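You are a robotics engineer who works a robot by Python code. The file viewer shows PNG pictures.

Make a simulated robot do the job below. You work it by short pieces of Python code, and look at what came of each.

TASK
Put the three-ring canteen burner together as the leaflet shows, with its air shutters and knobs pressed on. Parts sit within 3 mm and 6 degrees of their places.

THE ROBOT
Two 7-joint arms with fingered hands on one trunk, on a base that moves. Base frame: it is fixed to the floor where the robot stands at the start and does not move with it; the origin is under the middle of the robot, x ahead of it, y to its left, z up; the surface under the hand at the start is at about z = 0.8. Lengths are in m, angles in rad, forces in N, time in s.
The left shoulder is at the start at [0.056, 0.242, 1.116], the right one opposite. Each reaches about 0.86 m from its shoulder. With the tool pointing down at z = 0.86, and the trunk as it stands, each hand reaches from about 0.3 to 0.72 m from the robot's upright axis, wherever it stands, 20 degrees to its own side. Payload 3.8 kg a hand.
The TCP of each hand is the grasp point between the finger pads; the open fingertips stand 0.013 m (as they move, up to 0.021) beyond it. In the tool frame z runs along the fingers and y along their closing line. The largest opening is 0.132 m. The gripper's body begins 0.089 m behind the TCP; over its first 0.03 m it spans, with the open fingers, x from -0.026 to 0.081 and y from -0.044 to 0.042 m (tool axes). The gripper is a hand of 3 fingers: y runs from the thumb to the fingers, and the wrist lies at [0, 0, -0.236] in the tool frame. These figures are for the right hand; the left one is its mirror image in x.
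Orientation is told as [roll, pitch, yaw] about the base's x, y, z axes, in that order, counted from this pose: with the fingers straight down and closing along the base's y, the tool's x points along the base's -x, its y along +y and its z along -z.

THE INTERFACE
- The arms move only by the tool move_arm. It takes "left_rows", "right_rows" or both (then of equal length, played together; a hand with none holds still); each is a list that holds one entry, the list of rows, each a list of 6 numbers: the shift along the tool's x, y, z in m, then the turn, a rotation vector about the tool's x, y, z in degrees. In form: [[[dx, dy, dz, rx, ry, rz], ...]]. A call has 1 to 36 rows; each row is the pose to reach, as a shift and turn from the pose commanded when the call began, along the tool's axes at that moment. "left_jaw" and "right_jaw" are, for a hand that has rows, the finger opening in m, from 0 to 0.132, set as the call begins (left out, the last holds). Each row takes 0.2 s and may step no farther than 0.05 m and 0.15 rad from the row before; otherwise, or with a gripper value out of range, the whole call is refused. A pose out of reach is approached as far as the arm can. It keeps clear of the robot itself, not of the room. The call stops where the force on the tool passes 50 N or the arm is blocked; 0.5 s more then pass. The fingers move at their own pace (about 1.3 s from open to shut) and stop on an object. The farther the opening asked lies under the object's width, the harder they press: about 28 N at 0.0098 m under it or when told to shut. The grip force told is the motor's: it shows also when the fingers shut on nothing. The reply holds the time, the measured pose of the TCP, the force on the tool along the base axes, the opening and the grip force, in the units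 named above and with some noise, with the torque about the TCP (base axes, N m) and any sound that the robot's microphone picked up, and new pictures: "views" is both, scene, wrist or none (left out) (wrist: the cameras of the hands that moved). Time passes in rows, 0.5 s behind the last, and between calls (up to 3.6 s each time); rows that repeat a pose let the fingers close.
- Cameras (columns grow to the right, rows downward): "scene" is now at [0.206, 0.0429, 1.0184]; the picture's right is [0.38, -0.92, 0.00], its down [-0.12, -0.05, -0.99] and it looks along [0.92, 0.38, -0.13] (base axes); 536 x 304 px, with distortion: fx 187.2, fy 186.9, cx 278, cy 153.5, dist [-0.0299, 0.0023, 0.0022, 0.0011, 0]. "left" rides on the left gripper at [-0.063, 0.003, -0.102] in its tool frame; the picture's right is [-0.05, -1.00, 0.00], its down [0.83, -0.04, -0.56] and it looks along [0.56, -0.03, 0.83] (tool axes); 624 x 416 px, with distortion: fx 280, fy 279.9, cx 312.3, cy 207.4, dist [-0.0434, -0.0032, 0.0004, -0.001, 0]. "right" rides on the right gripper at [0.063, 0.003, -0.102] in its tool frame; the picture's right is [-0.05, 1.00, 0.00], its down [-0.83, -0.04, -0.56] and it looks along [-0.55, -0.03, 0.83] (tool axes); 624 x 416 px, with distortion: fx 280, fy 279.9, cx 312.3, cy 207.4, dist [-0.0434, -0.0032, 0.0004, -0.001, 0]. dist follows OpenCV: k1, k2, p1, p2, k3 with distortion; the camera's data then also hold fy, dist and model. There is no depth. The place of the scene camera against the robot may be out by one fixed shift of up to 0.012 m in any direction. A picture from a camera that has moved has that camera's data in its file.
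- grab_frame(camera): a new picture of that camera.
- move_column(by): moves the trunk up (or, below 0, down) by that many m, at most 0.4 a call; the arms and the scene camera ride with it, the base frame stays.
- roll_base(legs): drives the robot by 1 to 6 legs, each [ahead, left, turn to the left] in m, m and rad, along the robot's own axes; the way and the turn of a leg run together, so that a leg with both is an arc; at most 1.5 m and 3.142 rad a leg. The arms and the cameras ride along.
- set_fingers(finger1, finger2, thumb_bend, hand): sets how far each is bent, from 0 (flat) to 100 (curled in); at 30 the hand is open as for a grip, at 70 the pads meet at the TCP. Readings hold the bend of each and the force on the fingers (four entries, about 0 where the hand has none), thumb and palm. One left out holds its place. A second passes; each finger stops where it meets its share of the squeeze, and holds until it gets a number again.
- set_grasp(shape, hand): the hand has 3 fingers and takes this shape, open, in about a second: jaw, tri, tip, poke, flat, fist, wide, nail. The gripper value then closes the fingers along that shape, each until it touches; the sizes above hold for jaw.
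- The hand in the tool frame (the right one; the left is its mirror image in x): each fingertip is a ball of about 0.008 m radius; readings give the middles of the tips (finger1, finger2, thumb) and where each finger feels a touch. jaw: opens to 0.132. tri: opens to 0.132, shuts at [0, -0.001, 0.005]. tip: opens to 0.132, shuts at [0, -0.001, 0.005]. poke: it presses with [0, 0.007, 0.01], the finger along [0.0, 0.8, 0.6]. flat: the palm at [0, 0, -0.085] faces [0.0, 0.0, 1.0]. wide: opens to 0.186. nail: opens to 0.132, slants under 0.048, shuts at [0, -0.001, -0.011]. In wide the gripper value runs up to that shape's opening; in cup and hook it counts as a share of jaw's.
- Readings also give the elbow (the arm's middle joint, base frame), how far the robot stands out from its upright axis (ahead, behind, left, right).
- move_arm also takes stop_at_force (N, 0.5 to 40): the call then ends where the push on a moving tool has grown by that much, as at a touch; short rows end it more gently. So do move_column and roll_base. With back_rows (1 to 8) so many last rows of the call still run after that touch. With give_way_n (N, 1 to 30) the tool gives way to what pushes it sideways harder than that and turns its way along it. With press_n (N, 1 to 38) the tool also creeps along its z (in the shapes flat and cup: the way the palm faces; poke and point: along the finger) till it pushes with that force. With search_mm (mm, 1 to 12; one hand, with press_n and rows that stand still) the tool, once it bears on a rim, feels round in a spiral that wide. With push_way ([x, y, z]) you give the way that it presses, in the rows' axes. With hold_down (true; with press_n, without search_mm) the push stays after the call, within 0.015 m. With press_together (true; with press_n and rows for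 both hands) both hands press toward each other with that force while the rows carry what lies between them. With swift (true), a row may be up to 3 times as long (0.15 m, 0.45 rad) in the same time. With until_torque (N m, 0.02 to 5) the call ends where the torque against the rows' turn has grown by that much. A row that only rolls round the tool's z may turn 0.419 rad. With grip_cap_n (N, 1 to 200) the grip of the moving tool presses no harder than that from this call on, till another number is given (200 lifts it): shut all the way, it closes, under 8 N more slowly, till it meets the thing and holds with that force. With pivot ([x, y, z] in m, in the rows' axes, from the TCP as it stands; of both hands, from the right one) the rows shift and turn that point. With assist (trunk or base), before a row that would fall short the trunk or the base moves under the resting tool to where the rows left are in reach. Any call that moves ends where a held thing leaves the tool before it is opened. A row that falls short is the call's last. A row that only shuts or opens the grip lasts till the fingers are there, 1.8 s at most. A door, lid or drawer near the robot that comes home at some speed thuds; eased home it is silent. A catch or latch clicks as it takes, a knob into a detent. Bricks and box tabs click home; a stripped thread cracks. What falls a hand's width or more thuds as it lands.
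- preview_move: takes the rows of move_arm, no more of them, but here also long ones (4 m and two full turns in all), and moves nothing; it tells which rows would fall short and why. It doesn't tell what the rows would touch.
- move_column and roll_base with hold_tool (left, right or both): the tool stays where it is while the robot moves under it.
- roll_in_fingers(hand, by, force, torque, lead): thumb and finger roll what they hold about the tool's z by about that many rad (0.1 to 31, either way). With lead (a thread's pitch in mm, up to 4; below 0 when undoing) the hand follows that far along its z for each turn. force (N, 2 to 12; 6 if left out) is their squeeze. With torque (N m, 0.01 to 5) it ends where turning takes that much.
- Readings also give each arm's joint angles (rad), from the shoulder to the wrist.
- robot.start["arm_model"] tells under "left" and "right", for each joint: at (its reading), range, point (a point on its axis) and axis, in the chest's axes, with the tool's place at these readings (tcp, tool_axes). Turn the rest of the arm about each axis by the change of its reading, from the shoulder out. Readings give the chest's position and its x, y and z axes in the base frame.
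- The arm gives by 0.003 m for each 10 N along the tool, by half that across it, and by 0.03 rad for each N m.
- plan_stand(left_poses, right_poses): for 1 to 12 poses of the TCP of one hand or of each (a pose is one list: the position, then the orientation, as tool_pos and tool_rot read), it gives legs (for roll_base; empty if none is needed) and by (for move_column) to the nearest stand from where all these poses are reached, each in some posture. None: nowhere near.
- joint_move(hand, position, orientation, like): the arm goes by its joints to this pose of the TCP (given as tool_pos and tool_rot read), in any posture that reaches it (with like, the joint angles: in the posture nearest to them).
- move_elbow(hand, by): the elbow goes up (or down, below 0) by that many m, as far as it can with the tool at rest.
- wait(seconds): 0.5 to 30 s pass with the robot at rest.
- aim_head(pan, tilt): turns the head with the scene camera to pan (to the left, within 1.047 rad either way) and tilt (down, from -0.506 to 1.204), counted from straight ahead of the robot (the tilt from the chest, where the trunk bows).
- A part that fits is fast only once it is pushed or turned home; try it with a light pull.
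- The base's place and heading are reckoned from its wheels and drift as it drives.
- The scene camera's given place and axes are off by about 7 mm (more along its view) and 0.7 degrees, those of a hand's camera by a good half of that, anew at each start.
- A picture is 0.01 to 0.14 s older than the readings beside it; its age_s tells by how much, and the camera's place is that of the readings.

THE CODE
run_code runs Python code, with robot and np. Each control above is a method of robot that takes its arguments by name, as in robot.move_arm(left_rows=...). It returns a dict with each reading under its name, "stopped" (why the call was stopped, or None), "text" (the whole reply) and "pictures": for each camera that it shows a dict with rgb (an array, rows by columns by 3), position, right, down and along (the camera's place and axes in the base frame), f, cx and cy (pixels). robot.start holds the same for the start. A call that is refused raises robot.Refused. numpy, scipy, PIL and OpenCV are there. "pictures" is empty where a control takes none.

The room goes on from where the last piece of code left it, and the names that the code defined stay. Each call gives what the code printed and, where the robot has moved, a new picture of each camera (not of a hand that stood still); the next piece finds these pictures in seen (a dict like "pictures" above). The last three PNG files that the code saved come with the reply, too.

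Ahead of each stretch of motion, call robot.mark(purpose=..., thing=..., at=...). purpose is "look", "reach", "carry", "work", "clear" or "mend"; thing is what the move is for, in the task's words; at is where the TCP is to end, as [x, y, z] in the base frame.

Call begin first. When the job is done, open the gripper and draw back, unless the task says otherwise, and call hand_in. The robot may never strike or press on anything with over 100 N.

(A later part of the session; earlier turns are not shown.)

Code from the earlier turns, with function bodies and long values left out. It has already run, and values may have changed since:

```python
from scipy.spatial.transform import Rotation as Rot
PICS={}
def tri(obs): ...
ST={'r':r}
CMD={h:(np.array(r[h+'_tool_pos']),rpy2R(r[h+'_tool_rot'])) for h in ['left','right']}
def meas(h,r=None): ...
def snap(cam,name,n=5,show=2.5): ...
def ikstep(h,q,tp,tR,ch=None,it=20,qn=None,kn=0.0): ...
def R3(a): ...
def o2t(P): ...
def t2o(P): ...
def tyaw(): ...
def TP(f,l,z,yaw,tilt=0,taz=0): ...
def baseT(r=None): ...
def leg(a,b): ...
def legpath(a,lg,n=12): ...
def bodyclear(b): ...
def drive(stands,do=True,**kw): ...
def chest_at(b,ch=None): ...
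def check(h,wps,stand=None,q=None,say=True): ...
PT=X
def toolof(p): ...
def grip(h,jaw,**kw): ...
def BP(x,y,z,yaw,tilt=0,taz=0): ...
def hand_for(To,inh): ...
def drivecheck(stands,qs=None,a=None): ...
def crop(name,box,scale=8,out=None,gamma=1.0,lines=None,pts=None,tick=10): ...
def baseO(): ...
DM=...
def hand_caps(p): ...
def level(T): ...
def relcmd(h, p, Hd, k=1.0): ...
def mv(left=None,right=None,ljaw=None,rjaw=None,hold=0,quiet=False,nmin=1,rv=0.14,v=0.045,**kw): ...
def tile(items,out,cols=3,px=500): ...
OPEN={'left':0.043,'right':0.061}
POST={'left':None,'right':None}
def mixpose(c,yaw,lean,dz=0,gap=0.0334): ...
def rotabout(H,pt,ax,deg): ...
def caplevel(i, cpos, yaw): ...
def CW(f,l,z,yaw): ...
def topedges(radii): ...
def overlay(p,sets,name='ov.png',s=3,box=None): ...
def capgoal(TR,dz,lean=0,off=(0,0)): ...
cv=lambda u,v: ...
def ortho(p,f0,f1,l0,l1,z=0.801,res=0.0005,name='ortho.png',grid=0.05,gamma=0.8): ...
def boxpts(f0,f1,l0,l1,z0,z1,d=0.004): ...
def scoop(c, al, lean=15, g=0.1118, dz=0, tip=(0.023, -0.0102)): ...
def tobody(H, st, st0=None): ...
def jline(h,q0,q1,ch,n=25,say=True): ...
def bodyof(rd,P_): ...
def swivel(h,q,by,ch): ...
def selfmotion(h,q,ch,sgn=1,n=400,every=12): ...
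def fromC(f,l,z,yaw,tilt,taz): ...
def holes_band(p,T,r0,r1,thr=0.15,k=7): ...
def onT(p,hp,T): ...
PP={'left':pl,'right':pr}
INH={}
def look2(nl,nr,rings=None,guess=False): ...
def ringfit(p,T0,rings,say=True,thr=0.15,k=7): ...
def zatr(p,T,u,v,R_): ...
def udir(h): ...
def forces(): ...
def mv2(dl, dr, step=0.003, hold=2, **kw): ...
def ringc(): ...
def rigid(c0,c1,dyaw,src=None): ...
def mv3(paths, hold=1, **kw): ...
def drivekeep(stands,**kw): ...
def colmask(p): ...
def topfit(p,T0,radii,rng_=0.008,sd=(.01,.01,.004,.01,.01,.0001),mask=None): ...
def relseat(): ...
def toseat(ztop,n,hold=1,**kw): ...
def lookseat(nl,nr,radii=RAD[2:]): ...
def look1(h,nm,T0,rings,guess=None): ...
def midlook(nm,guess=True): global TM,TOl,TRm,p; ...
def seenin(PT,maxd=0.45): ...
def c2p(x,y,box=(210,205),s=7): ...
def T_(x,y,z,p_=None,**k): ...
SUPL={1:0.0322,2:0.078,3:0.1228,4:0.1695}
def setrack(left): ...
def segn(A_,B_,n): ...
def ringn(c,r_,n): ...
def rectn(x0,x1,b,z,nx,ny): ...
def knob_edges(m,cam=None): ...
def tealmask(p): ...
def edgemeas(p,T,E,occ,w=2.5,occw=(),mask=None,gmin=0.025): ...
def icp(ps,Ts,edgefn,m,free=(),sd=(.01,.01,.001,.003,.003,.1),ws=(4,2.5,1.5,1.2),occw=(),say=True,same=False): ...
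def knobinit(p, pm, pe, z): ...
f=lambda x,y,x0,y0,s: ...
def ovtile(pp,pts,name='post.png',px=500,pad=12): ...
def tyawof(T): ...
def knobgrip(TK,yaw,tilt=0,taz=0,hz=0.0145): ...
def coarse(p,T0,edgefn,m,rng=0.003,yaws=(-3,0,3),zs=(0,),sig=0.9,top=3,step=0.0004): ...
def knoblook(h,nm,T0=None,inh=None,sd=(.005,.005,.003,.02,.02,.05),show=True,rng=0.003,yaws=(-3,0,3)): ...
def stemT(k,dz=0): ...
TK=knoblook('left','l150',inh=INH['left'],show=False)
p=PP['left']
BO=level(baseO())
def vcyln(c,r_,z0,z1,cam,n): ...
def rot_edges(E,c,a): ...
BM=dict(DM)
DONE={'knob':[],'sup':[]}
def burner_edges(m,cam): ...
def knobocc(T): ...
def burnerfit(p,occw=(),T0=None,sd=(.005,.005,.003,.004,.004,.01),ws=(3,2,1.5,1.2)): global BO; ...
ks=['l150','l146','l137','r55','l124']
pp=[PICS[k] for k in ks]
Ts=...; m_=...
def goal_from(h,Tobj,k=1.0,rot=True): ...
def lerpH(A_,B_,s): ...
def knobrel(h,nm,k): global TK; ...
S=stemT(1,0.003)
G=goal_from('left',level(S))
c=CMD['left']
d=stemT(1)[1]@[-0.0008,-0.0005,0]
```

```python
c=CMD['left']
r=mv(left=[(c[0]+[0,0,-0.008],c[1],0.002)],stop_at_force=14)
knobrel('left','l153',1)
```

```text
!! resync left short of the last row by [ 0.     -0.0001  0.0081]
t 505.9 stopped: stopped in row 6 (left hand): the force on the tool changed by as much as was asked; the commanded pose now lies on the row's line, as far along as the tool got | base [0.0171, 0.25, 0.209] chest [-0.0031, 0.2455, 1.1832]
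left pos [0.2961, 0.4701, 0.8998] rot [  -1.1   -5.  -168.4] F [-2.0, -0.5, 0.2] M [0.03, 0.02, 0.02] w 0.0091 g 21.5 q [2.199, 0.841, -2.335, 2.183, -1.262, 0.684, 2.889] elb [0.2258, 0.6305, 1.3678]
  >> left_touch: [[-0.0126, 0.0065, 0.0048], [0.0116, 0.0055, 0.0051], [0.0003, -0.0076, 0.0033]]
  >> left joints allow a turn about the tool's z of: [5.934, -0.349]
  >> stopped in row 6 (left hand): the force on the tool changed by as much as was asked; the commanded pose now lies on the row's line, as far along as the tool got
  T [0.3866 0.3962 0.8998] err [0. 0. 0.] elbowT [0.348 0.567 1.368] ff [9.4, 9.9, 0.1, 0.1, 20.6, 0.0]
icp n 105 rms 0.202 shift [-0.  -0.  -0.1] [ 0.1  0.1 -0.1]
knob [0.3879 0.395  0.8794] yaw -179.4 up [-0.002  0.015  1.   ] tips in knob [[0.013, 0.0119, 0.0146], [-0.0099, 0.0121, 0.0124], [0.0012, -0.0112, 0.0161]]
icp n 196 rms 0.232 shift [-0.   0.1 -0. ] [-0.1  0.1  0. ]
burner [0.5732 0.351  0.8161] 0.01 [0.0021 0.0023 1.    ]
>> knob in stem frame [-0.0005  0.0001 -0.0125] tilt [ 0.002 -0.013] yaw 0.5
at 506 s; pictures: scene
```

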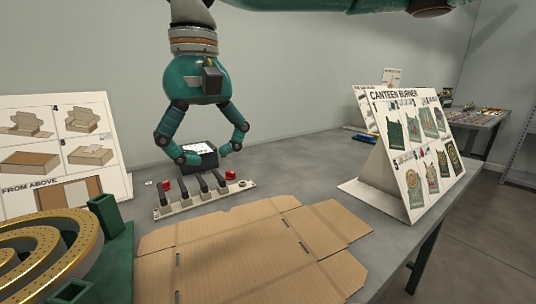

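```python
DONE['knob'].append(1);POST['right']=None;OPEN['right']=0.025
def postxy(an,r_=0.131): return (0.575+r_*np.cos(np.radians(an)),0.351+r_*np.sin(np.radians(an)))
SEQ=[('S4',TP(0.713,SUPL[4],0.846,0)),('FL',TP(*postxy(45),0.914,-135)),('S3',TP(0.713,SUPL[3],0.846,0)),('NL',TP(*postxy(135),0.914,-45)),('S2',TP(0.713,SUPL[2],0.846,0)),('NR',TP(*postxy(225),0.914,45)),('S1',TP(0.713,SUPL[1],0.846,-180)),('FR',TP(*postxy(315),0.914,-45)),('A',TP(0.83,0.161,0.82,-66.6)),('stem0',TP(0.389,0.351,0.90,-180)),('B',TP(0.783,-0.02,0.82,-156)),('stemR',TP(0.389,0.307,0.90,-180))]
def yawof(H): return np.degrees(np.arctan2(H[1][1,1],H[1][0,1]))-90-tyaw()
YW={'S4':0,'FL':-135,'S3':0,'NL':-45,'S2':0,'NR':45,'S1':-180,'FR':-45,'A':-66.6,'stem0':-180,'B':-156,'stemR':-180}
for st in ([0.04,0.22,52],[0.055,0.235,47],[0.045,0.25,56]):
    print('==',st,bodyclear(np.array(st,float)));ch=chest_at(st);q=np.array(ST['r']['right_joint angles']);m=meas('right')
    a=baseT()
    for s_ in legpath(a,leg(a,st),12): q=ikstep('right',q,m[0],m[1],chest_at(s_))[0]
    prev=(o2t(m[0]),0)
    for nm,H in SEQ:
        P_=o2t(H[0]);y0,y1=prev[1],YW[nm];W=[TP(*prev[0][:2],0.95,y0)]+[TP(*(prev[0][:2]*(1-t)+P_[:2]*t),0.95,y0+(y1-y0)*t) for t in (0.33,0.66,1)]+[H]
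        print(nm,end=' ');q=check('right',W,st,q);prev=(P_,y1)
```

```text
== [0.04, 0.22, 52] (np.float64(0.177), np.float64(0.031))
S4 right err max 0.0000/0.000 end 0.0000 q [ 1.01  1.65 -1.38  1.51  1.78 -1.06 -0.6 ] elbowT [ 0.54  -0.031  1.222] {'rack': (0.006, 'th0'), 'mleaf': (0.084, 'f-0'), 'knobA': (0.089, 'f-0')}
FL right err max 0.0000/0.000 end 0.0000 q [ 1.43  1.05 -1.36  1.13  1.66 -1.41  2.06] elbowT [0.555 0.17  1.195] {'mleaf': (0.091, 'f-0'), 'knobA': (0.093, 'f-0'), 'rack': (0.008, 'f-0')}
S3 right err max 0.0000/0.000 end 0.0000 q [ 0.98  1.74 -1.43  1.54  1.84 -0.99 -0.7 ] elbowT [ 0.528 -0.053  1.238] {'rack': (0.004, 'f-0'), 'knobA': (0.09, 'f-0'), 'mleaf': (0.107, 'f-1')}
NL right err max 0.0000/0.000 end 0.0000 q [ 1.4   1.08 -1.3   1.81  1.55 -1.43  1.14] elbowT [0.558 0.157 1.194] {'mleaf': (0.113, 'f-1'), 'knobA': (0.096, 'f-0'), 'rack': (0.008, 'f-0')}
S2 right err max 0.0000/0.000 end 0.0000 q [ 0.95  1.82 -1.49  1.55  1.92 -0.93 -0.81] elbowT [ 0.516 -0.07   1.253] {'rack': (0.002, 'f-0'), 'labelbox': (0.116, 'f-0'), 'knobA': (0.105, 'f-0')}
NR right err max 0.0000/0.000 end 0.0000 q [ 1.17  1.65 -1.25  2.34  1.53 -1.26 -0.47] elbowT [ 0.541 -0.02   1.242] {'labelbox': (0.116, 'f-0'), 'knobA': (0.111, 'f-0'), 'rack': (0.008, 'f-0')}
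S1 right err max 0.0000/0.000 end 0.0000 q [ 0.9   1.88 -1.53  1.54  2.01 -0.87  2.19] elbowT [ 0.505 -0.084  1.264] {'rack': (0.005, 'th0'), 'labelbox': (0.079, 'cam')}
FR right err max 0.0000/0.000 end 0.0000 q [ 1.16  1.59 -1.25  1.66  1.7  -1.29  0.46] elbowT [ 0.549 -0.004  1.229] {'labelbox': (0.09, 'cam'), 'rack': (0.008, 'f+0')}
A right err max 0.0000/0.000 end 0.0000 q [ 1.02  1.25 -1.26  0.62  1.85 -1.25  0.03] elbowT [0.56  0.065 1.142] {'rack': (0.011, 'th1'), 'mleaf': (0.023, 'f+2'), 'knobA': (0.004, 'th0'), 'labelbox': (0.054, 'f-2'), 'washer': (0.036, 'f+0')}
stem0 right err max 0.0360/0.230 end 0.0360 q [ 2.26  0.89 -2.57  2.01  2.43 -0.6   3.  ] elbowT [0.479 0.221 1.38 ] {'mleaf': (0.023, 'f+2'), 'labelbox': (0.054, 'f-1'), 'knobA': (0.006, 'f-0'), 'rack': (0.017, 'th1'), 'washer': (0.045, 'f+0')}
B right err max 0.0350/0.217 end 0.0000 q [ 1.44  1.6  -2.49  1.02  2.71 -0.83  1.17] elbowT [ 0.545 -0.012  1.237] {'rack': (-0.0, 'th1'), 'labelbox': (0.024, 'cam')}
stemR right err max 0.0443/0.270 end 0.0443 q [ 2.23  1.08 -2.57  2.1   2.27 -0.64  3.  ] elbowT [0.508 0.165 1.369] {'labelbox': (0.038, 'cam'), 'rack': (0.007, 'th1')}
== [0.055, 0.235, 47] (np.float64(0.166), np.float64(0.022))
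S4 right err max 0.0000/0.000 end 0.0000 q [ 1.04  1.57 -1.34  1.53  1.72 -1.11 -0.58] elbowT [ 0.541 -0.039  1.21 ] {'rack': (0.006, 'th0'), 'mleaf': (0.084, 'f-0'), 'knobA': (0.089, 'f-0')}
FL right err max 0.0000/0.000 end 0.0000 q [ 1.45  0.96 -1.35  1.13  1.64 -1.43  2.07] elbowT [0.557 0.169 1.191] {'mleaf': (0.091, 'f-0'), 'knobA': (0.093, 'f-0'), 'rack': (0.008, 'f-0')}
S3 right err max 0.0000/0.000 end 0.0000 q [ 1.    1.67 -1.37  1.56  1.77 -1.05 -0.67] elbowT [ 0.528 -0.064  1.226] {'rack': (0.004, 'f-0'), 'knobA': (0.09, 'f-0'), 'mleaf': (0.107, 'f-1')}
NL right err max 0.0000/0.000 end 0.0000 q [ 1.43  0.99 -1.3   1.81  1.53 -1.45  1.15] elbowT [0.56  0.157 1.189] {'mleaf': (0.113, 'f-1'), 'knobA': (0.096, 'f-0'), 'rack': (0.008, 'f-0')}
S2 right err max 0.0000/0.000 end 0.0000 q [ 0.97  1.75 -1.42  1.56  1.84 -0.99 -0.78] elbowT [ 0.516 -0.082  1.24 ] {'rack': (0.002, 'f-0'), 'labelbox': (0.116, 'f-0'), 'knobA': (0.105, 'f-0')}
NR right err max 0.0000/0.000 end 0.0000 q [ 1.2   1.56 -1.24  2.34  1.51 -1.31 -0.46] elbowT [ 0.546 -0.023  1.229] {'labelbox': (0.116, 'f-0'), 'knobA': (0.111, 'f-0'), 'rack': (0.008, 'f-0')}
S1 right err max 0.0000/0.000 end 0.0000 q [ 0.94  1.82 -1.48  1.55  1.92 -0.93  2.23] elbowT [ 0.504 -0.096  1.253] {'rack': (0.005, 'th0'), 'labelbox': (0.079, 'cam')}
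FR right err max 0.0000/0.000 end 0.0000 q [ 1.2   1.5  -1.25  1.67  1.66 -1.33  0.48] elbowT [ 0.552 -0.008  1.22 ] {'labelbox': (0.09, 'cam'), 'rack': (0.008, 'f+0')}
A right err max 0.0000/0.000 end 0.0000 q [ 1.08  1.19 -1.25  0.65  1.78 -1.26  0.06] elbowT [0.562 0.058 1.14 ] {'rack': (0.011, 'th1'), 'mleaf': (0.023, 'f+2'), 'knobA': (0.004, 'th0'), 'labelbox': (0.054, 'f-2'), 'washer': (0.036, 'f+0')}
stem0 right err max 0.0321/0.202 end 0.0321 q [ 2.32  0.74 -2.57  2.05  2.51 -0.53  3.  ] elbowT [0.46  0.238 1.395] {'mleaf': (0.023, 'f+2'), 'labelbox': (0.054, 'f-1'), 'knobA': (0.006, 'f-0'), 'rack': (0.017, 'th1'), 'washer': (0.045, 'f+0')}
B right err max 0.0302/0.185 end 0.0000 q [ 1.49  1.54 -2.47  1.04  2.63 -0.83  1.22] elbowT [ 0.545 -0.021  1.238] {'rack': (-0.0, 'th1'), 'labelbox': (0.024, 'cam')}
stemR right err max 0.0411/0.251 end 0.0411 q [ 2.28  0.92 -2.57  2.12  2.35 -0.58  3.  ] elbowT [0.494 0.186 1.385] {'labelbox': (0.038, 'cam'), 'rack': (0.007, 'th1')}
== [0.045, 0.25, 56] (np.float64(0.168), np.float64(0.026))
S4 right err max 0.0000/0.000 end 0.0000 q [ 0.98  1.82 -1.5   1.61  1.87 -0.93 -0.66] elbowT [ 0.541 -0.005  1.254] {'rack': (0.006, 'th0'), 'mleaf': (0.084, 'f-0'), 'knobA': (0.089, 'f-0')}
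FL right err max 0.0000/0.000 end 0.0000 q [ 1.36  1.27 -1.35  1.37  1.68 -1.36  2.14] elbowT [0.576 0.165 1.208] {'mleaf': (0.091, 'f-0'), 'knobA': (0.093, 'f-0'), 'rack': (0.008, 'f-0')}
S3 right err max 0.0000/0.000 end 0.0000 q [ 0.97  1.9  -1.59  1.62  1.95 -0.86 -0.79] elbowT [ 0.528 -0.022  1.268] {'rack': (0.004, 'f-0'), 'knobA': (0.09, 'f-0'), 'mleaf': (0.107, 'f-1')}
NL right err max 0.0000/0.000 end 0.0000 q [ 1.33  1.27 -1.28  1.99  1.54 -1.39  1.21] elbowT [0.577 0.165 1.204] {'mleaf': (0.113, 'f-1'), 'knobA': (0.096, 'f-0'), 'rack': (0.008, 'f-0')}
S2 right err max 0.0000/0.000 end 0.0000 q [ 0.98  1.96 -1.69  1.61  2.03 -0.81 -0.93] elbowT [ 0.517 -0.035  1.279] {'rack': (0.002, 'f-0'), 'labelbox': (0.116, 'f-0'), 'knobA': (0.105, 'f-0')}
NR right err max 0.0000/0.000 end 0.0000 q [ 1.11  1.87 -1.31  2.46  1.52 -1.14 -0.49] elbowT [ 0.533 -0.009  1.275] {'labelbox': (0.116, 'f-0'), 'knobA': (0.111, 'f-0'), 'rack': (0.008, 'f-0')}
S1 right err max 0.0000/0.000 end 0.0000 q [ 0.84  2.   -1.66  1.57  2.17 -0.75  2.03] elbowT [ 0.509 -0.043  1.288] {'rack': (0.005, 'th0'), 'labelbox': (0.079, 'cam')}
FR right err max 0.0000/0.000 end 0.0000 q [ 1.08  1.79 -1.29  1.79  1.75 -1.18  0.44] elbowT [0.545 0.008 1.259] {'labelbox': (0.09, 'cam'), 'rack': (0.008, 'f+0')}
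A right err max 0.0000/0.000 end 0.0000 q [ 0.9   1.47 -1.34  0.83  2.01 -1.14  0.04] elbowT [0.571 0.064 1.17 ] {'rack': (0.011, 'th1'), 'mleaf': (0.023, 'f+2'), 'knobA': (0.004, 'th0'), 'labelbox': (0.054, 'f-2'), 'washer': (0.036, 'f+0')}
stem0 right err max 0.0496/0.299 end 0.0492 q [ 2.2   1.15 -2.57  2.09  2.27 -0.66  3.  ] elbowT [0.526 0.21  1.361] {'mleaf': (0.023, 'f+2'), 'labelbox': (0.054, 'f-1'), 'knobA': (0.006, 'f-0'), 'rack': (0.017, 'th1'), 'washer': (0.045, 'f+0')}
B right err max 0.0496/0.293 end 0.0417 q [ 2.97  2.57 -2.57  0.94  1.16 -1.55  1.28] elbowT [ 0.481 -0.061  1.11 ] {'leaflet': (0.109, 'elbow'), 'rack': (-0.0, 'th1'), 'labelbox': (0.024, 'cam')}
stemR right err max 0.0834/0.316 end 0.0834 q [ 2.29  2.23 -2.57  2.51  1.53 -1.11  3.  ] elbowT [ 0.482 -0.088  1.23 ] {'leaflet': (0.089, 'elbow'), 'labelbox': (0.057, 'f+0'), 'rack': (0.038, 'th0')}
at 506 s; pictures: none, as the robot has not moved
```

```python
setrack([])
st=[0.048,0.238,52];print(bodyclear(np.array(st,float)))
for ya in (113.4,105):
    q=np.array([1.16,1.59,-1.25,1.66,1.7,-1.29,0.46]);prev=(np.r_[postxy(315),0.914],-45)
    for nm,P_,y1 in (('A',[0.83,0.161,0.82],ya),('stem0',[0.389,0.351,0.90],0),('B',[0.783,-0.02,0.82],24),('stemR',[0.389,0.307,0.90],0)):
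        P_=np.array(P_);y0=prev[1];W=[TP(*prev[0][:2],0.95,y0)]+[TP(*(prev[0][:2]*(1-t)+P_[:2]*t),0.95,y0+(y1-y0)*t) for t in (0.33,0.66,1)]+[TP(*P_,y1)]
        print(nm,end=' ');q=check('right',W,st,q);prev=(P_,y1)
setrack([1,2,3,4])
```

```text
(np.float64(0.169), np.float64(0.025))
A right err max 0.0041/0.014 end 0.0041 q [ 0.79  1.3  -0.83  0.81  1.58 -1.32 -3.  ] elbowT [0.56  0.04  1.129] {'rack': (0.055, 'f-1'), 'mleaf': (0.032, 'th2'), 'knobA': (0.003, 'th0'), 'labelbox': (0.026, 'cam'), 'washer': (0.038, 'th0')}
stem0 right err max 0.0000/0.000 end 0.0000 q [ 1.    1.14 -0.95  2.37  1.36 -1.64  0.73] elbowT [0.565 0.11  1.122] {'mleaf': (0.031, 'th2'), 'labelbox': (0.041, 'cam'), 'knobA': (0.005, 'th0'), 'rack': (0.056, 'f-1'), 'washer': (0.048, 'th0')}
B right err max 0.0000/0.000 end 0.0000 q [ 0.54  1.71 -1.23  1.06  2.2  -0.97 -1.75] elbowT [ 0.529 -0.057  1.209] {'rack': (0.024, 'f+1'), 'labelbox': (0.055, 'f-0')}
stemR right err max 0.0000/0.000 end 0.0000 q [ 0.75  1.17 -0.71  2.49  1.33 -1.74  0.69] elbowT [0.555 0.062 1.092] {'labelbox': (0.055, 'f-0'), 'rack': (0.03, 'f+0')}
A right err max 0.0000/0.000 end 0.0000 q [ 0.95  1.33 -1.19  0.74  1.82 -1.23 -2.92] elbowT [0.566 0.055 1.148] {'rack': (0.055, 'f-1'), 'mleaf': (0.036, 'palm'), 'knobA': (0.002, 'th0'), 'labelbox': (0.025, 'cam'), 'washer': (0.039, 'th0')}
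stem0 right err max 0.0000/0.000 end 0.0000 q [ 1.24  1.22 -1.23  2.38  1.41 -1.45  0.77] elbowT [0.572 0.118 1.178] {'mleaf': (0.039, 'th2'), 'labelbox': (0.039, 'cam'), 'knobA': (0.007, 'th0'), 'rack': (0.06, 'f-1'), 'washer': (0.046, 'th0')}
B right err max 0.0000/0.000 end 0.0000 q [ 0.83  1.72 -1.62  1.07  2.32 -0.92 -1.8 ] elbowT [ 0.534 -0.045  1.22 ] {'rack': (0.024, 'f+1'), 'labelbox': (0.055, 'f-0')}
stemR right err max 0.0000/0.000 end 0.0000 q [ 0.75  1.17 -0.71  2.49  1.33 -1.74  0.69] elbowT [0.555 0.062 1.092] {'labelbox': (0.055, 'f-0'), 'rack': (0.03, 'f+0')}
at 506 s; pictures: none, as the robot has not moved
```

```python
SR=[0.042,0.228,51.5]
c=CMD['left'];PK=BP(0.345,0.16,1.0,165)
robot.mark(purpose='clear',thing='left knob',at=list(map(float,PK[0])))
r=grip('left',0.026)
OPEN['left']=0.026;POST['left']=None
WK=[(c[0]+[0,0,0.03],c[1],0.015),PK]
check('left',WK);r=mv(left=WK)
p=snap('left','l154',n=3,show=0);burnerfit(p);S=stemT(1,-0.0125);TK=knoblook('left',p,S,show=True)
print('knob in stem frame',(stemT(1)[1].T@(TK[0]-stemT(1)[0])).round(4),(tyawof(TK)-tyawof(S)+180)%360-180)
drivecheck([SR],qs={'left':r['left_joint angles']});drive([SR],do=False)
```

```text
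t 507.8 stopped: None | base [0.0171, 0.25, 0.209] chest [-0.0027, 0.2457, 1.1834]
left pos [0.2981, 0.4692, 0.8986] rot [  -1.    -4.9 -168.3] F [-0.2, -1.0, 0.6] M [0.04, -0.02, 0.0] w 0.0258 g 0.1 q [2.196, 0.84, -2.337, 2.185, -1.267, 0.681, 2.894] elb [0.2292, 0.6323, 1.3692]
  >> left_mean force: [-0.68, -0.35, 0.18]
  >> right_mean force: [0.01, 0.01, -0.14]
  >> left joints allow a turn about the tool's z of: [5.934, -0.349]
  tips [[-0.0122, 0.021, 0.0047], [0.0123, 0.0214, 0.0051], [-0.0001, -0.022, 0.0035]] ff [0.0, 0.0, 0.1, 0.0, 0.0, 0.0] bend [62.0, 62.0, 62.0]
left err max 0.0000/0.000 end 0.0000 q [ 2.37  1.05 -2.22  2.19 -1.12  0.91  2.5 ] elbowT [0.295 0.613 1.409] {}
t 509.4 stopped: None | base [0.0171, 0.25, 0.209] chest [-0.0028, 0.2457, 1.1834]
left pos [0.3219, 0.4761, 0.9997] rot [1.000e-01 5.000e-01 1.771e+02] F [0.8, 0.4, 0.6] M [0.0, 0.0, 0.01] w 0.0258 g 0.0 q [2.367, 1.049, -2.217, 2.203, -1.134, 0.901, 2.52] elb [0.1674, 0.6681, 1.4075]
  >> left joints allow a turn about the tool's z of: [5.585, -0.698]
  T [0.4131 0.3971 0.9997] err [ 0.0005 -0.002  -0.0003] elbowT [0.298 0.615 1.407] ff [0.1, 0.1, 0.0, 0.0, 0.0, 0.0]
icp n 373 rms 0.206 shift [ 0.9 -0.9  0.7] [-0.  -0.4 -0.1]
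burner [0.5741 0.35   0.8167] -0.12 [-6.3e-03 -7.0e-04  1.0e+00]
icp n 168 rms 0.199 shift [ 0.3 -0.3  2.5] [ 0.1 -0.2  0.4]
knob [0.3881 0.3946 0.8809] yaw -179.7 up [-0.004  0.001  1.   ] tips in knob [[-0.008, 0.0159, 0.1145], [-0.0317, 0.0223, 0.1142], [-0.0304, -0.0228, 0.1156]]
knob in stem frame [-0.0003 -0.0001 -0.01  ] 0.4434827597544597
arms on the drive: {('left', 'leftwall'): (0.095, 'elbow')}
leg [-0.029  0.008  0.883] min clearance table, mailer [0.175 0.03 ]
at 509 s; pictures: scene, left, post.png
```

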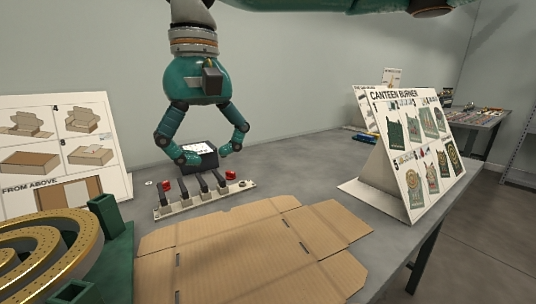

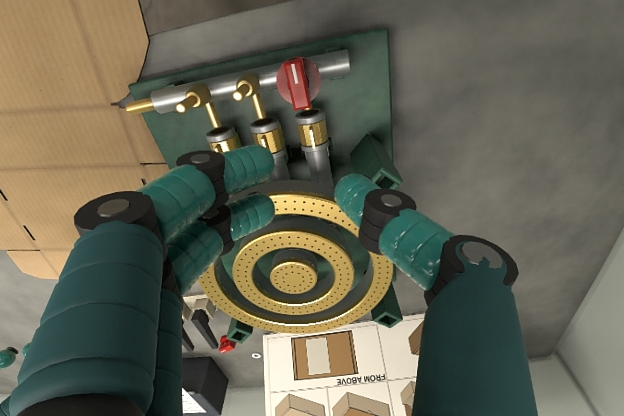

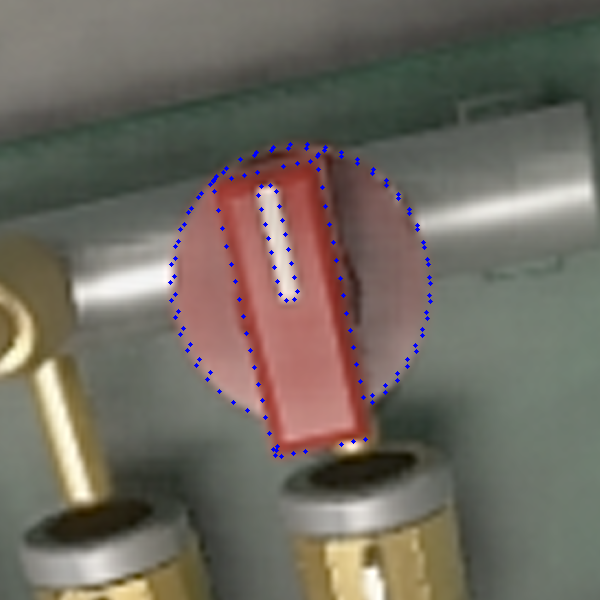

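```python
robot.mark(purpose='reach',thing='pan support',at=list(map(float,t2o([0.713,SUPL[4],0.846]))))
r=robot.set_grasp(shape='jaw',hand='right');ST['r']=r
r=drive([SR],hold_tool='right')
print(o2t(meas('right')[0]).round(4),yawof(meas('right')),o2t(r['right_elbow']).round(3),o2t(r['left_elbow']).round(3))
```

```text
leg [-0.029  0.008  0.883] min clearance table, mailer [0.175 0.03 ]
t 517.7 stopped: None | base [-0.008, 0.2376, 1.087] chest [-0.0196, 0.2216, 1.1838]
left pos [0.0106, 0.6177, 0.9988] rot [   0.     0.5 -132.6] F [0.3, 0.2, -0.5] M [0.0, -0.01, 0.03] w 0.0258 g 0.1 q [2.36, 1.045, -2.217, 2.199, -1.134, 0.899, 2.522] elb [-0.2322, 0.6197, 1.4085]
right pos [0.5253, 0.1984, 0.9621] rot [ 0.5 -0.2 10.7] F [-0.3, 0.5, -0.5] M [0.02, 0.01, -0.01] w 0.1312 g 0.2 q [1.089, 2.279, -1.398, 2.267, 1.826, -1.045, -0.464] elb [0.424, -0.0477, 1.3387]
stand (table coords) [4.4000e-02 2.2600e-01 5.1237e+01]
[0.5595 0.0856 0.9621] -0.38514801430741663 [ 0.413 -0.137  1.339] [-0.103  0.644  1.408]
at 518 s; pictures: scene, right, left
```

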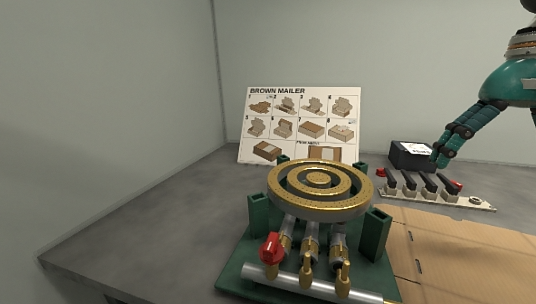

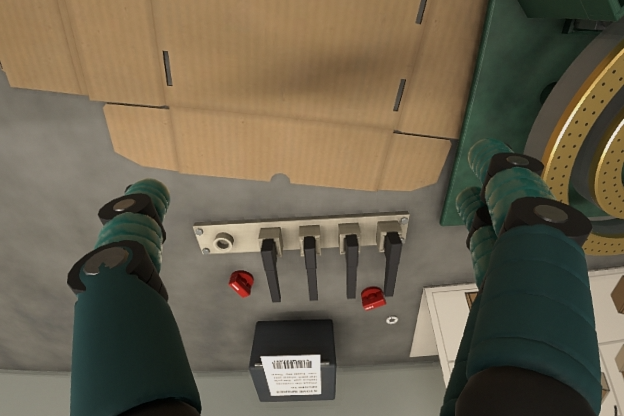

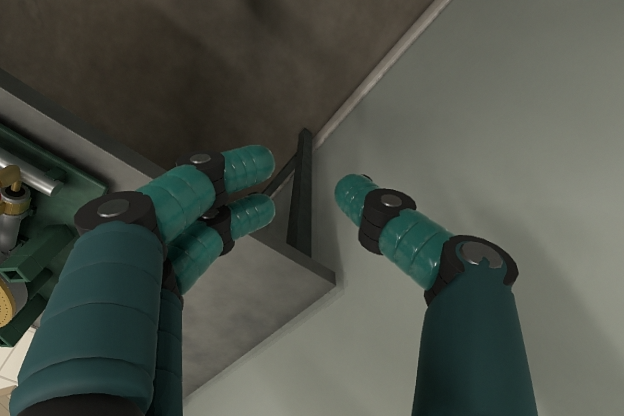

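```python
pr=snap('right','r58',n=5,show=0)
burnerfit(pr,T0=level(baseO()),ws=(7,5,3,2,1.5),sd=(.008,.008,.003,.004,.004,.02));overlay(pr,[(icp.pts[0],(255,0,0))],s=4,box=(400,0,624,300))
crop('r58',(250,210,420,315),scale=8,out='post',gamma=0.55)
tile([('l119',(140,300,300,416)),('l120',(130,310,290,416))],'post2',cols=2,px=800)
```

```text
icp n 51 rms 0.198 shift [-0.2 -1.8  2.6] [ 0.  -0.   0.1]
burner [0.5749 0.3493 0.8188] 0.00 [-2.e-04 -3.e-04  1.e+00]
at 518 s; pictures: ov.png, post.png, post2.png
```

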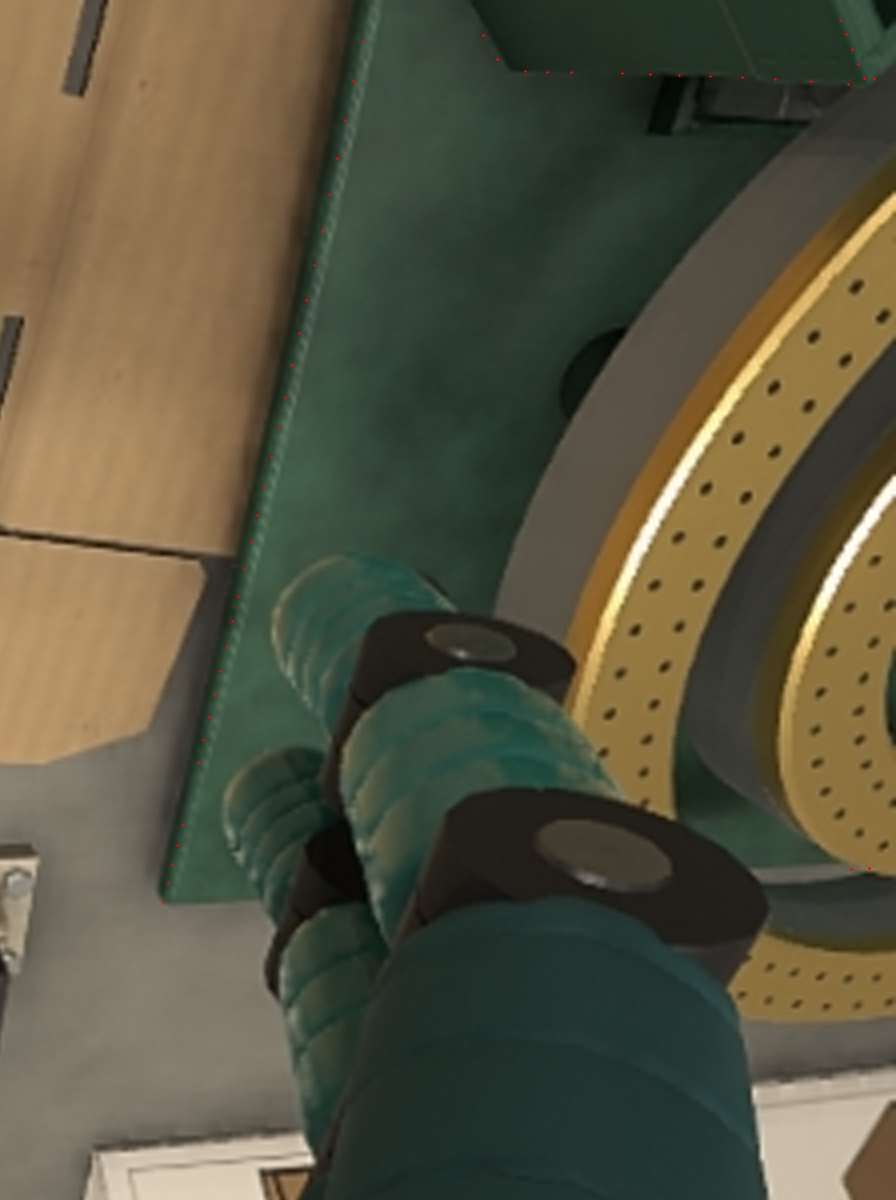

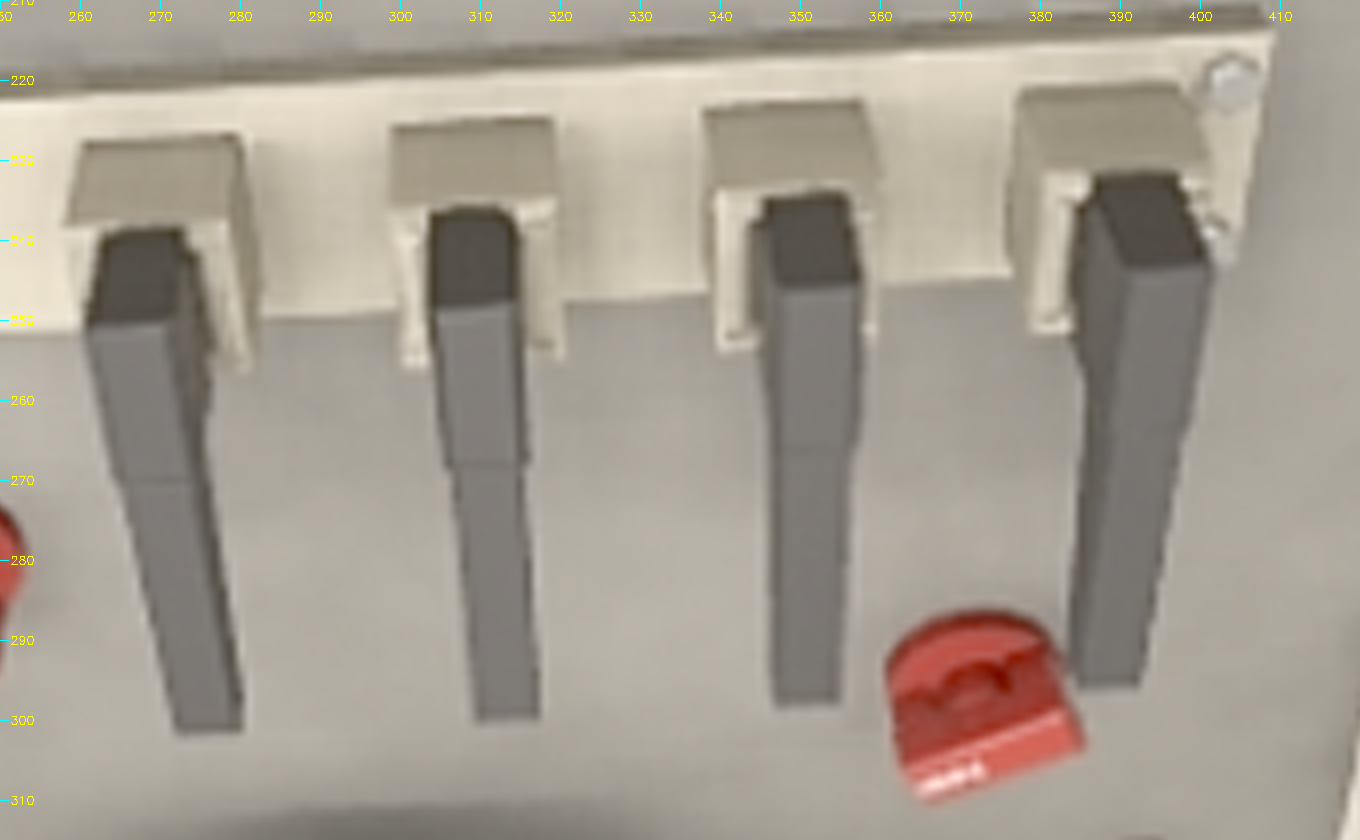

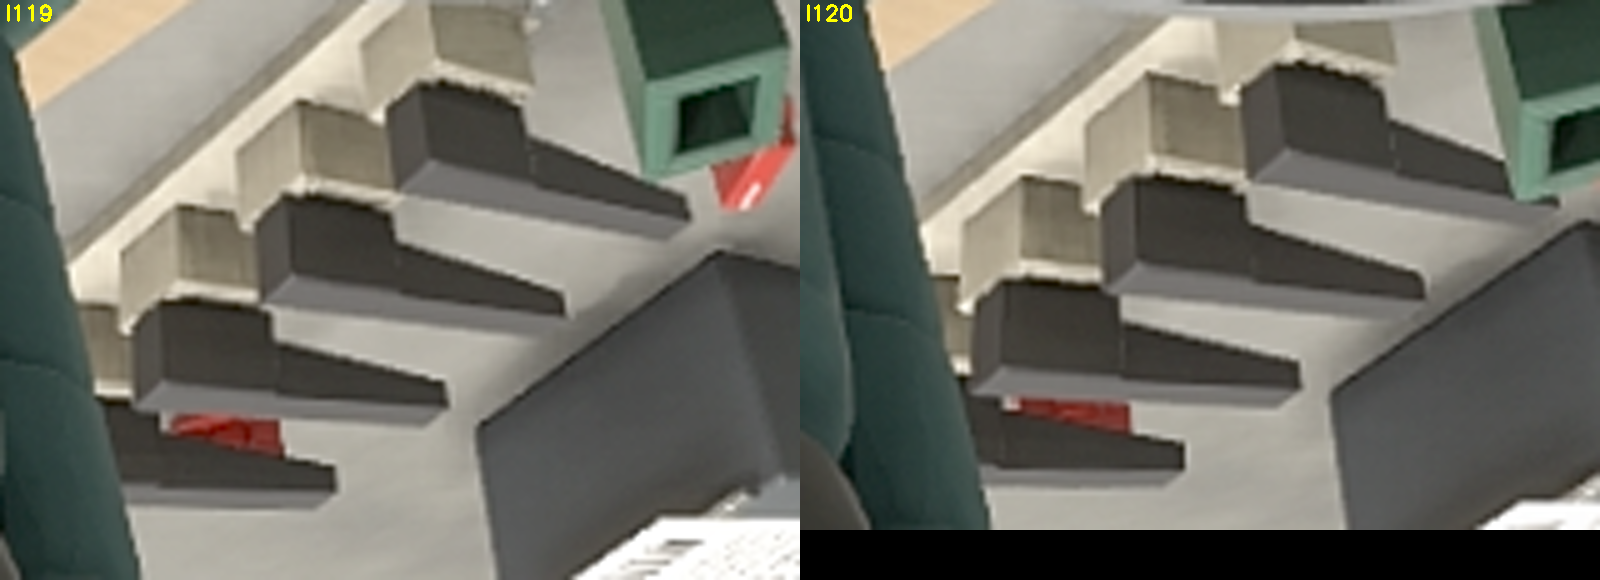

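```python
OPEN['right']=0.024
W=[TP(0.68,0.155,0.91,0),TP(0.713,0.168,0.872,0)+(0.025,)]
q=check('right',W);check('right',[TP(0.713,0.168,0.846,0),TP(0.713,0.168,0.95,0),TP(0.69,0.3,0.96,-65),TP(*postxy(45),0.95,-135),TP(*postxy(45),0.914,-135)],None,q)
r=mv(right=W,rjaw=0.023);print(r['right_fingertips'])
pr=snap('right','r59',n=5,show=0);crop('r59',(200,130,400,340),scale=6,out='post',gamma=0.6)
```

```text
right err max 0.0000/0.000 end 0.0000 q [ 1.07  1.69 -1.39  1.54  1.79 -1.11 -0.62] elbowT [ 0.534 -0.035  1.236] {'rack': (0.014, 'f-0'), 'mleaf': (0.096, 'f-0'), 'knobA': (0.097, 'f-0')}
right err max 0.0000/0.000 end 0.0000 q [ 1.44  1.05 -1.39  1.15  1.68 -1.4   2.07] elbowT [0.556 0.171 1.199] {'mleaf': (0.086, 'f-0'), 'knobA': (0.09, 'f-0'), 'rack': (0.005, 'f-0')}
t 520.4 stopped: None | base [-0.008, 0.2376, 1.087] chest [-0.0195, 0.2219, 1.1838]
right pos [0.6599, 0.308, 0.8741] rot [ 0.3 -0.3 10.9] F [1.5, -0.4, -0.2] M [0.01, -0.01, 0.0] w 0.0228 g 0.1 q [1.03, 1.691, -1.346, 1.557, 1.784, -1.107, -0.607] elb [0.5244, 0.0706, 1.2362]
  >> right joints allow a turn about the tool's z of: [3.491, -2.269]
  T [0.7126 0.1674 0.8741] err [-0.0003 -0.0007  0.0021] elbowT [ 0.534 -0.04   1.236] ff [0.0, 0.1, 0.0, 0.0, 0.1, 0.0]
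[[0.0117, 0.0172, 0.0051], [-0.0121, 0.0179, 0.0051], [0.0005, -0.0201, 0.0025]]
at 520 s; pictures: scene, right, post.png
```

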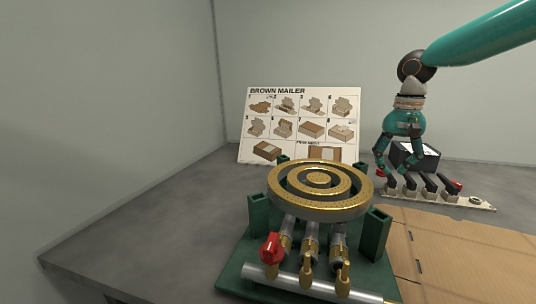

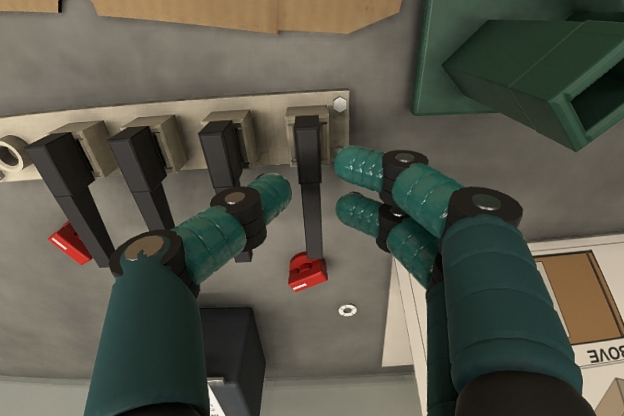

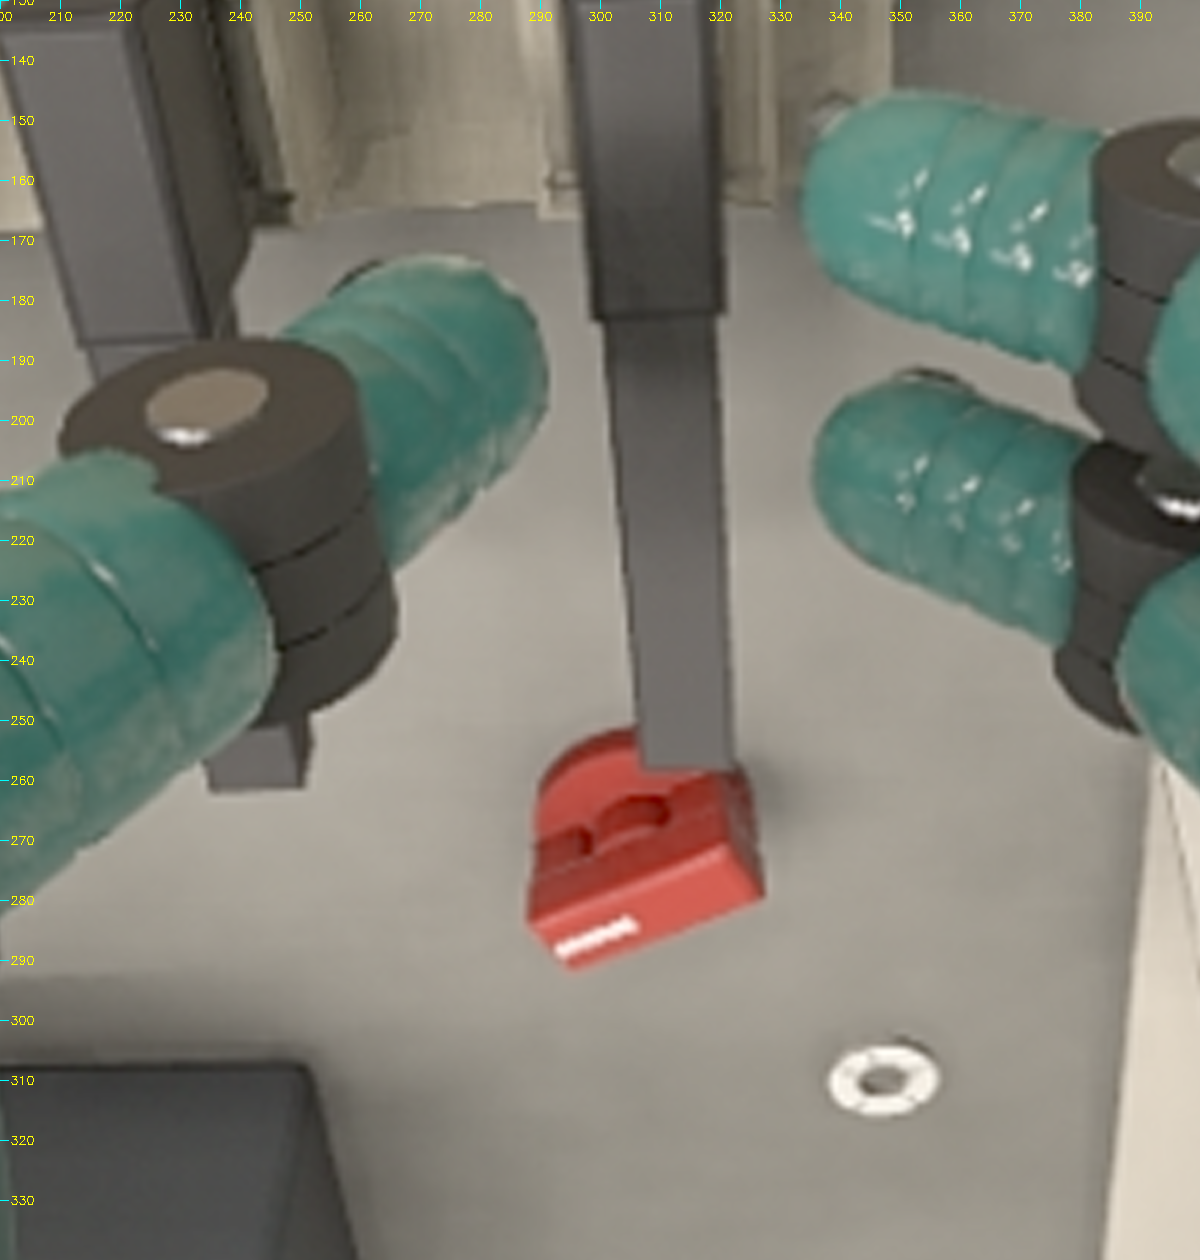

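```python
SU=dict(L=0.015,wb=0.0058,hb=0.020,La=0.054,wa=0.005,h1=0.012,h2=0.006)
def sup_edges(m,cam=None):
    L,wb,hb,wa,xt=m['L'],m['wb'],m['hb'],m['wa'],m['L']+m['La'];E=[rectn(-L,L,wb,0,14,8)]
    for s in(-1,1):
        E+=[segn([L,s*wa,0],[xt,s*wa,0],22),segn([L,s*wa,-m['h1']],[xt,s*wa,-m['h2']],16),segn([xt,s*wa,0],[xt,s*wa,-m['h2']],3),segn([-L,s*wb,0],[-L,s*wb,-hb+0.003],8),segn([L,s*wb,-m['h1']],[L,s*wb,-hb+0.003],3)]
    E+=[segn([xt,-wa,0],[xt,wa,0],8),segn([xt,-wa,-m['h2']],[xt,wa,-m['h2']],6)]
    return np.vstack(E),[('box',np.zeros(2),0,L-0.0001,wb-0.0001,-hb,-0.0001),('box',np.array([L+m['La']/2,0]),0,m['La']/2,wa-0.0001,-m['h2'],-0.0001),('box',np.array([L+m['La']/4,0]),0,m['La']/4,wa-0.0001,-(m['h1']+m['h2'])/2,-0.0001)]
p58,p59=PICS['r58'],PICS['r59']
def c58(x,y): return (250+(x+.5)/8-.5,210+(y+.5)/8-.5)
X1,e1=tri([(p58,*c58(1108,689)),(p59,314.5,257.8)]);X2,e2=tri([(p58,*c58(1148,432)),(p59,309.5,182.6)]);print(o2t(X1).round(4),e1,o2t(X2).round(4),e2)
TSU={}
for i in (4,3,2,1):
    T0=(t2o([0.709,SUPL[i]-0.0015,(X1[2]+X2[2])/2]),R3(np.radians(tyaw())))
    Ta=coarse(p59,T0,sup_edges,SU,0.004,(-2,-1,0,1,2));m_,Ts=icp([p59,p58],[Ta,Ta],sup_edges,SU,free=('L','wb','La','wa') if i==4 else ('L','wb','La','wa','h1','h2'),sd=(.005,.005,.003,.03,.03,.03),ws=(3,2,1.5,1.2),same=True)
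    TSU[i]=Ts[0];print(i,o2t(Ts[0][0]).round(4),'%.1f'%tyawof(Ts[0]),Ts[0][1][:,2].round(3),{k:round(float(v),5) for k,v in m_.items()})
    if i==4: PT=list(icp.pts)
    elif i==1: PT+=icp.pts
ovtile([p59,p58,p59,p58],PT,px=520)
```

```text
[0.7721 0.1668 0.8508] [array([ 0.2, -0.5]), array([-0.6,  1. ])] [0.7195 0.1669 0.8505] [array([ 0.1, -0.1]), array([-0.3,  0.3])]
icp n 263 rms 0.187 shift [ 0.5 -0.1 -0.3] [ 0.1 -1.   0.1]
4 [0.7055 0.1671 0.8504] 0.1 [-0.017 -0.004  1.   ] {'L': 0.01431, 'wb': 0.00589, 'hb': 0.02, 'La': 0.05287, 'wa': 0.00494, 'h1': 0.012, 'h2': 0.006}
icp n 206 rms 0.221 shift [ 0.7 -0.4 -0.8] [ 0.8  1.6 -0.2]
3 [0.7065 0.1225 0.8499] -0.2 [ 0.029 -0.008  1.   ] {'L': 0.01527, 'wb': 0.00522, 'hb': 0.02, 'La': 0.05576, 'wa': 0.0053, 'h1': 0.01193, 'h2': 0.00301}
icp n 237 rms 0.185 shift [ 0.6 -1.9 -1.9] [ 0.2  0.1 -0.1]
2 [0.7064 0.0774 0.8488] -0.1 [ 0.002 -0.004  1.   ] {'L': 0.01441, 'wb': 0.00631, 'hb': 0.02, 'La': 0.05578, 'wa': 0.00511, 'h1': 0.01343, 'h2': 0.00625}
icp n 224 rms 0.210 shift [ 1.1 -3.4 -3.8] [-0.1 -1.1  0.3]
1 [0.7069 0.0313 0.8468] 0.3 [-0.02  -0.002  1.   ] {'L': 0.015, 'wb': 0.00563, 'hb': 0.02, 'La': 0.05542, 'wa': 0.00505, 'h1': 0.01331, 'h2': 0.00677}
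at 520 s; pictures: post.png
```

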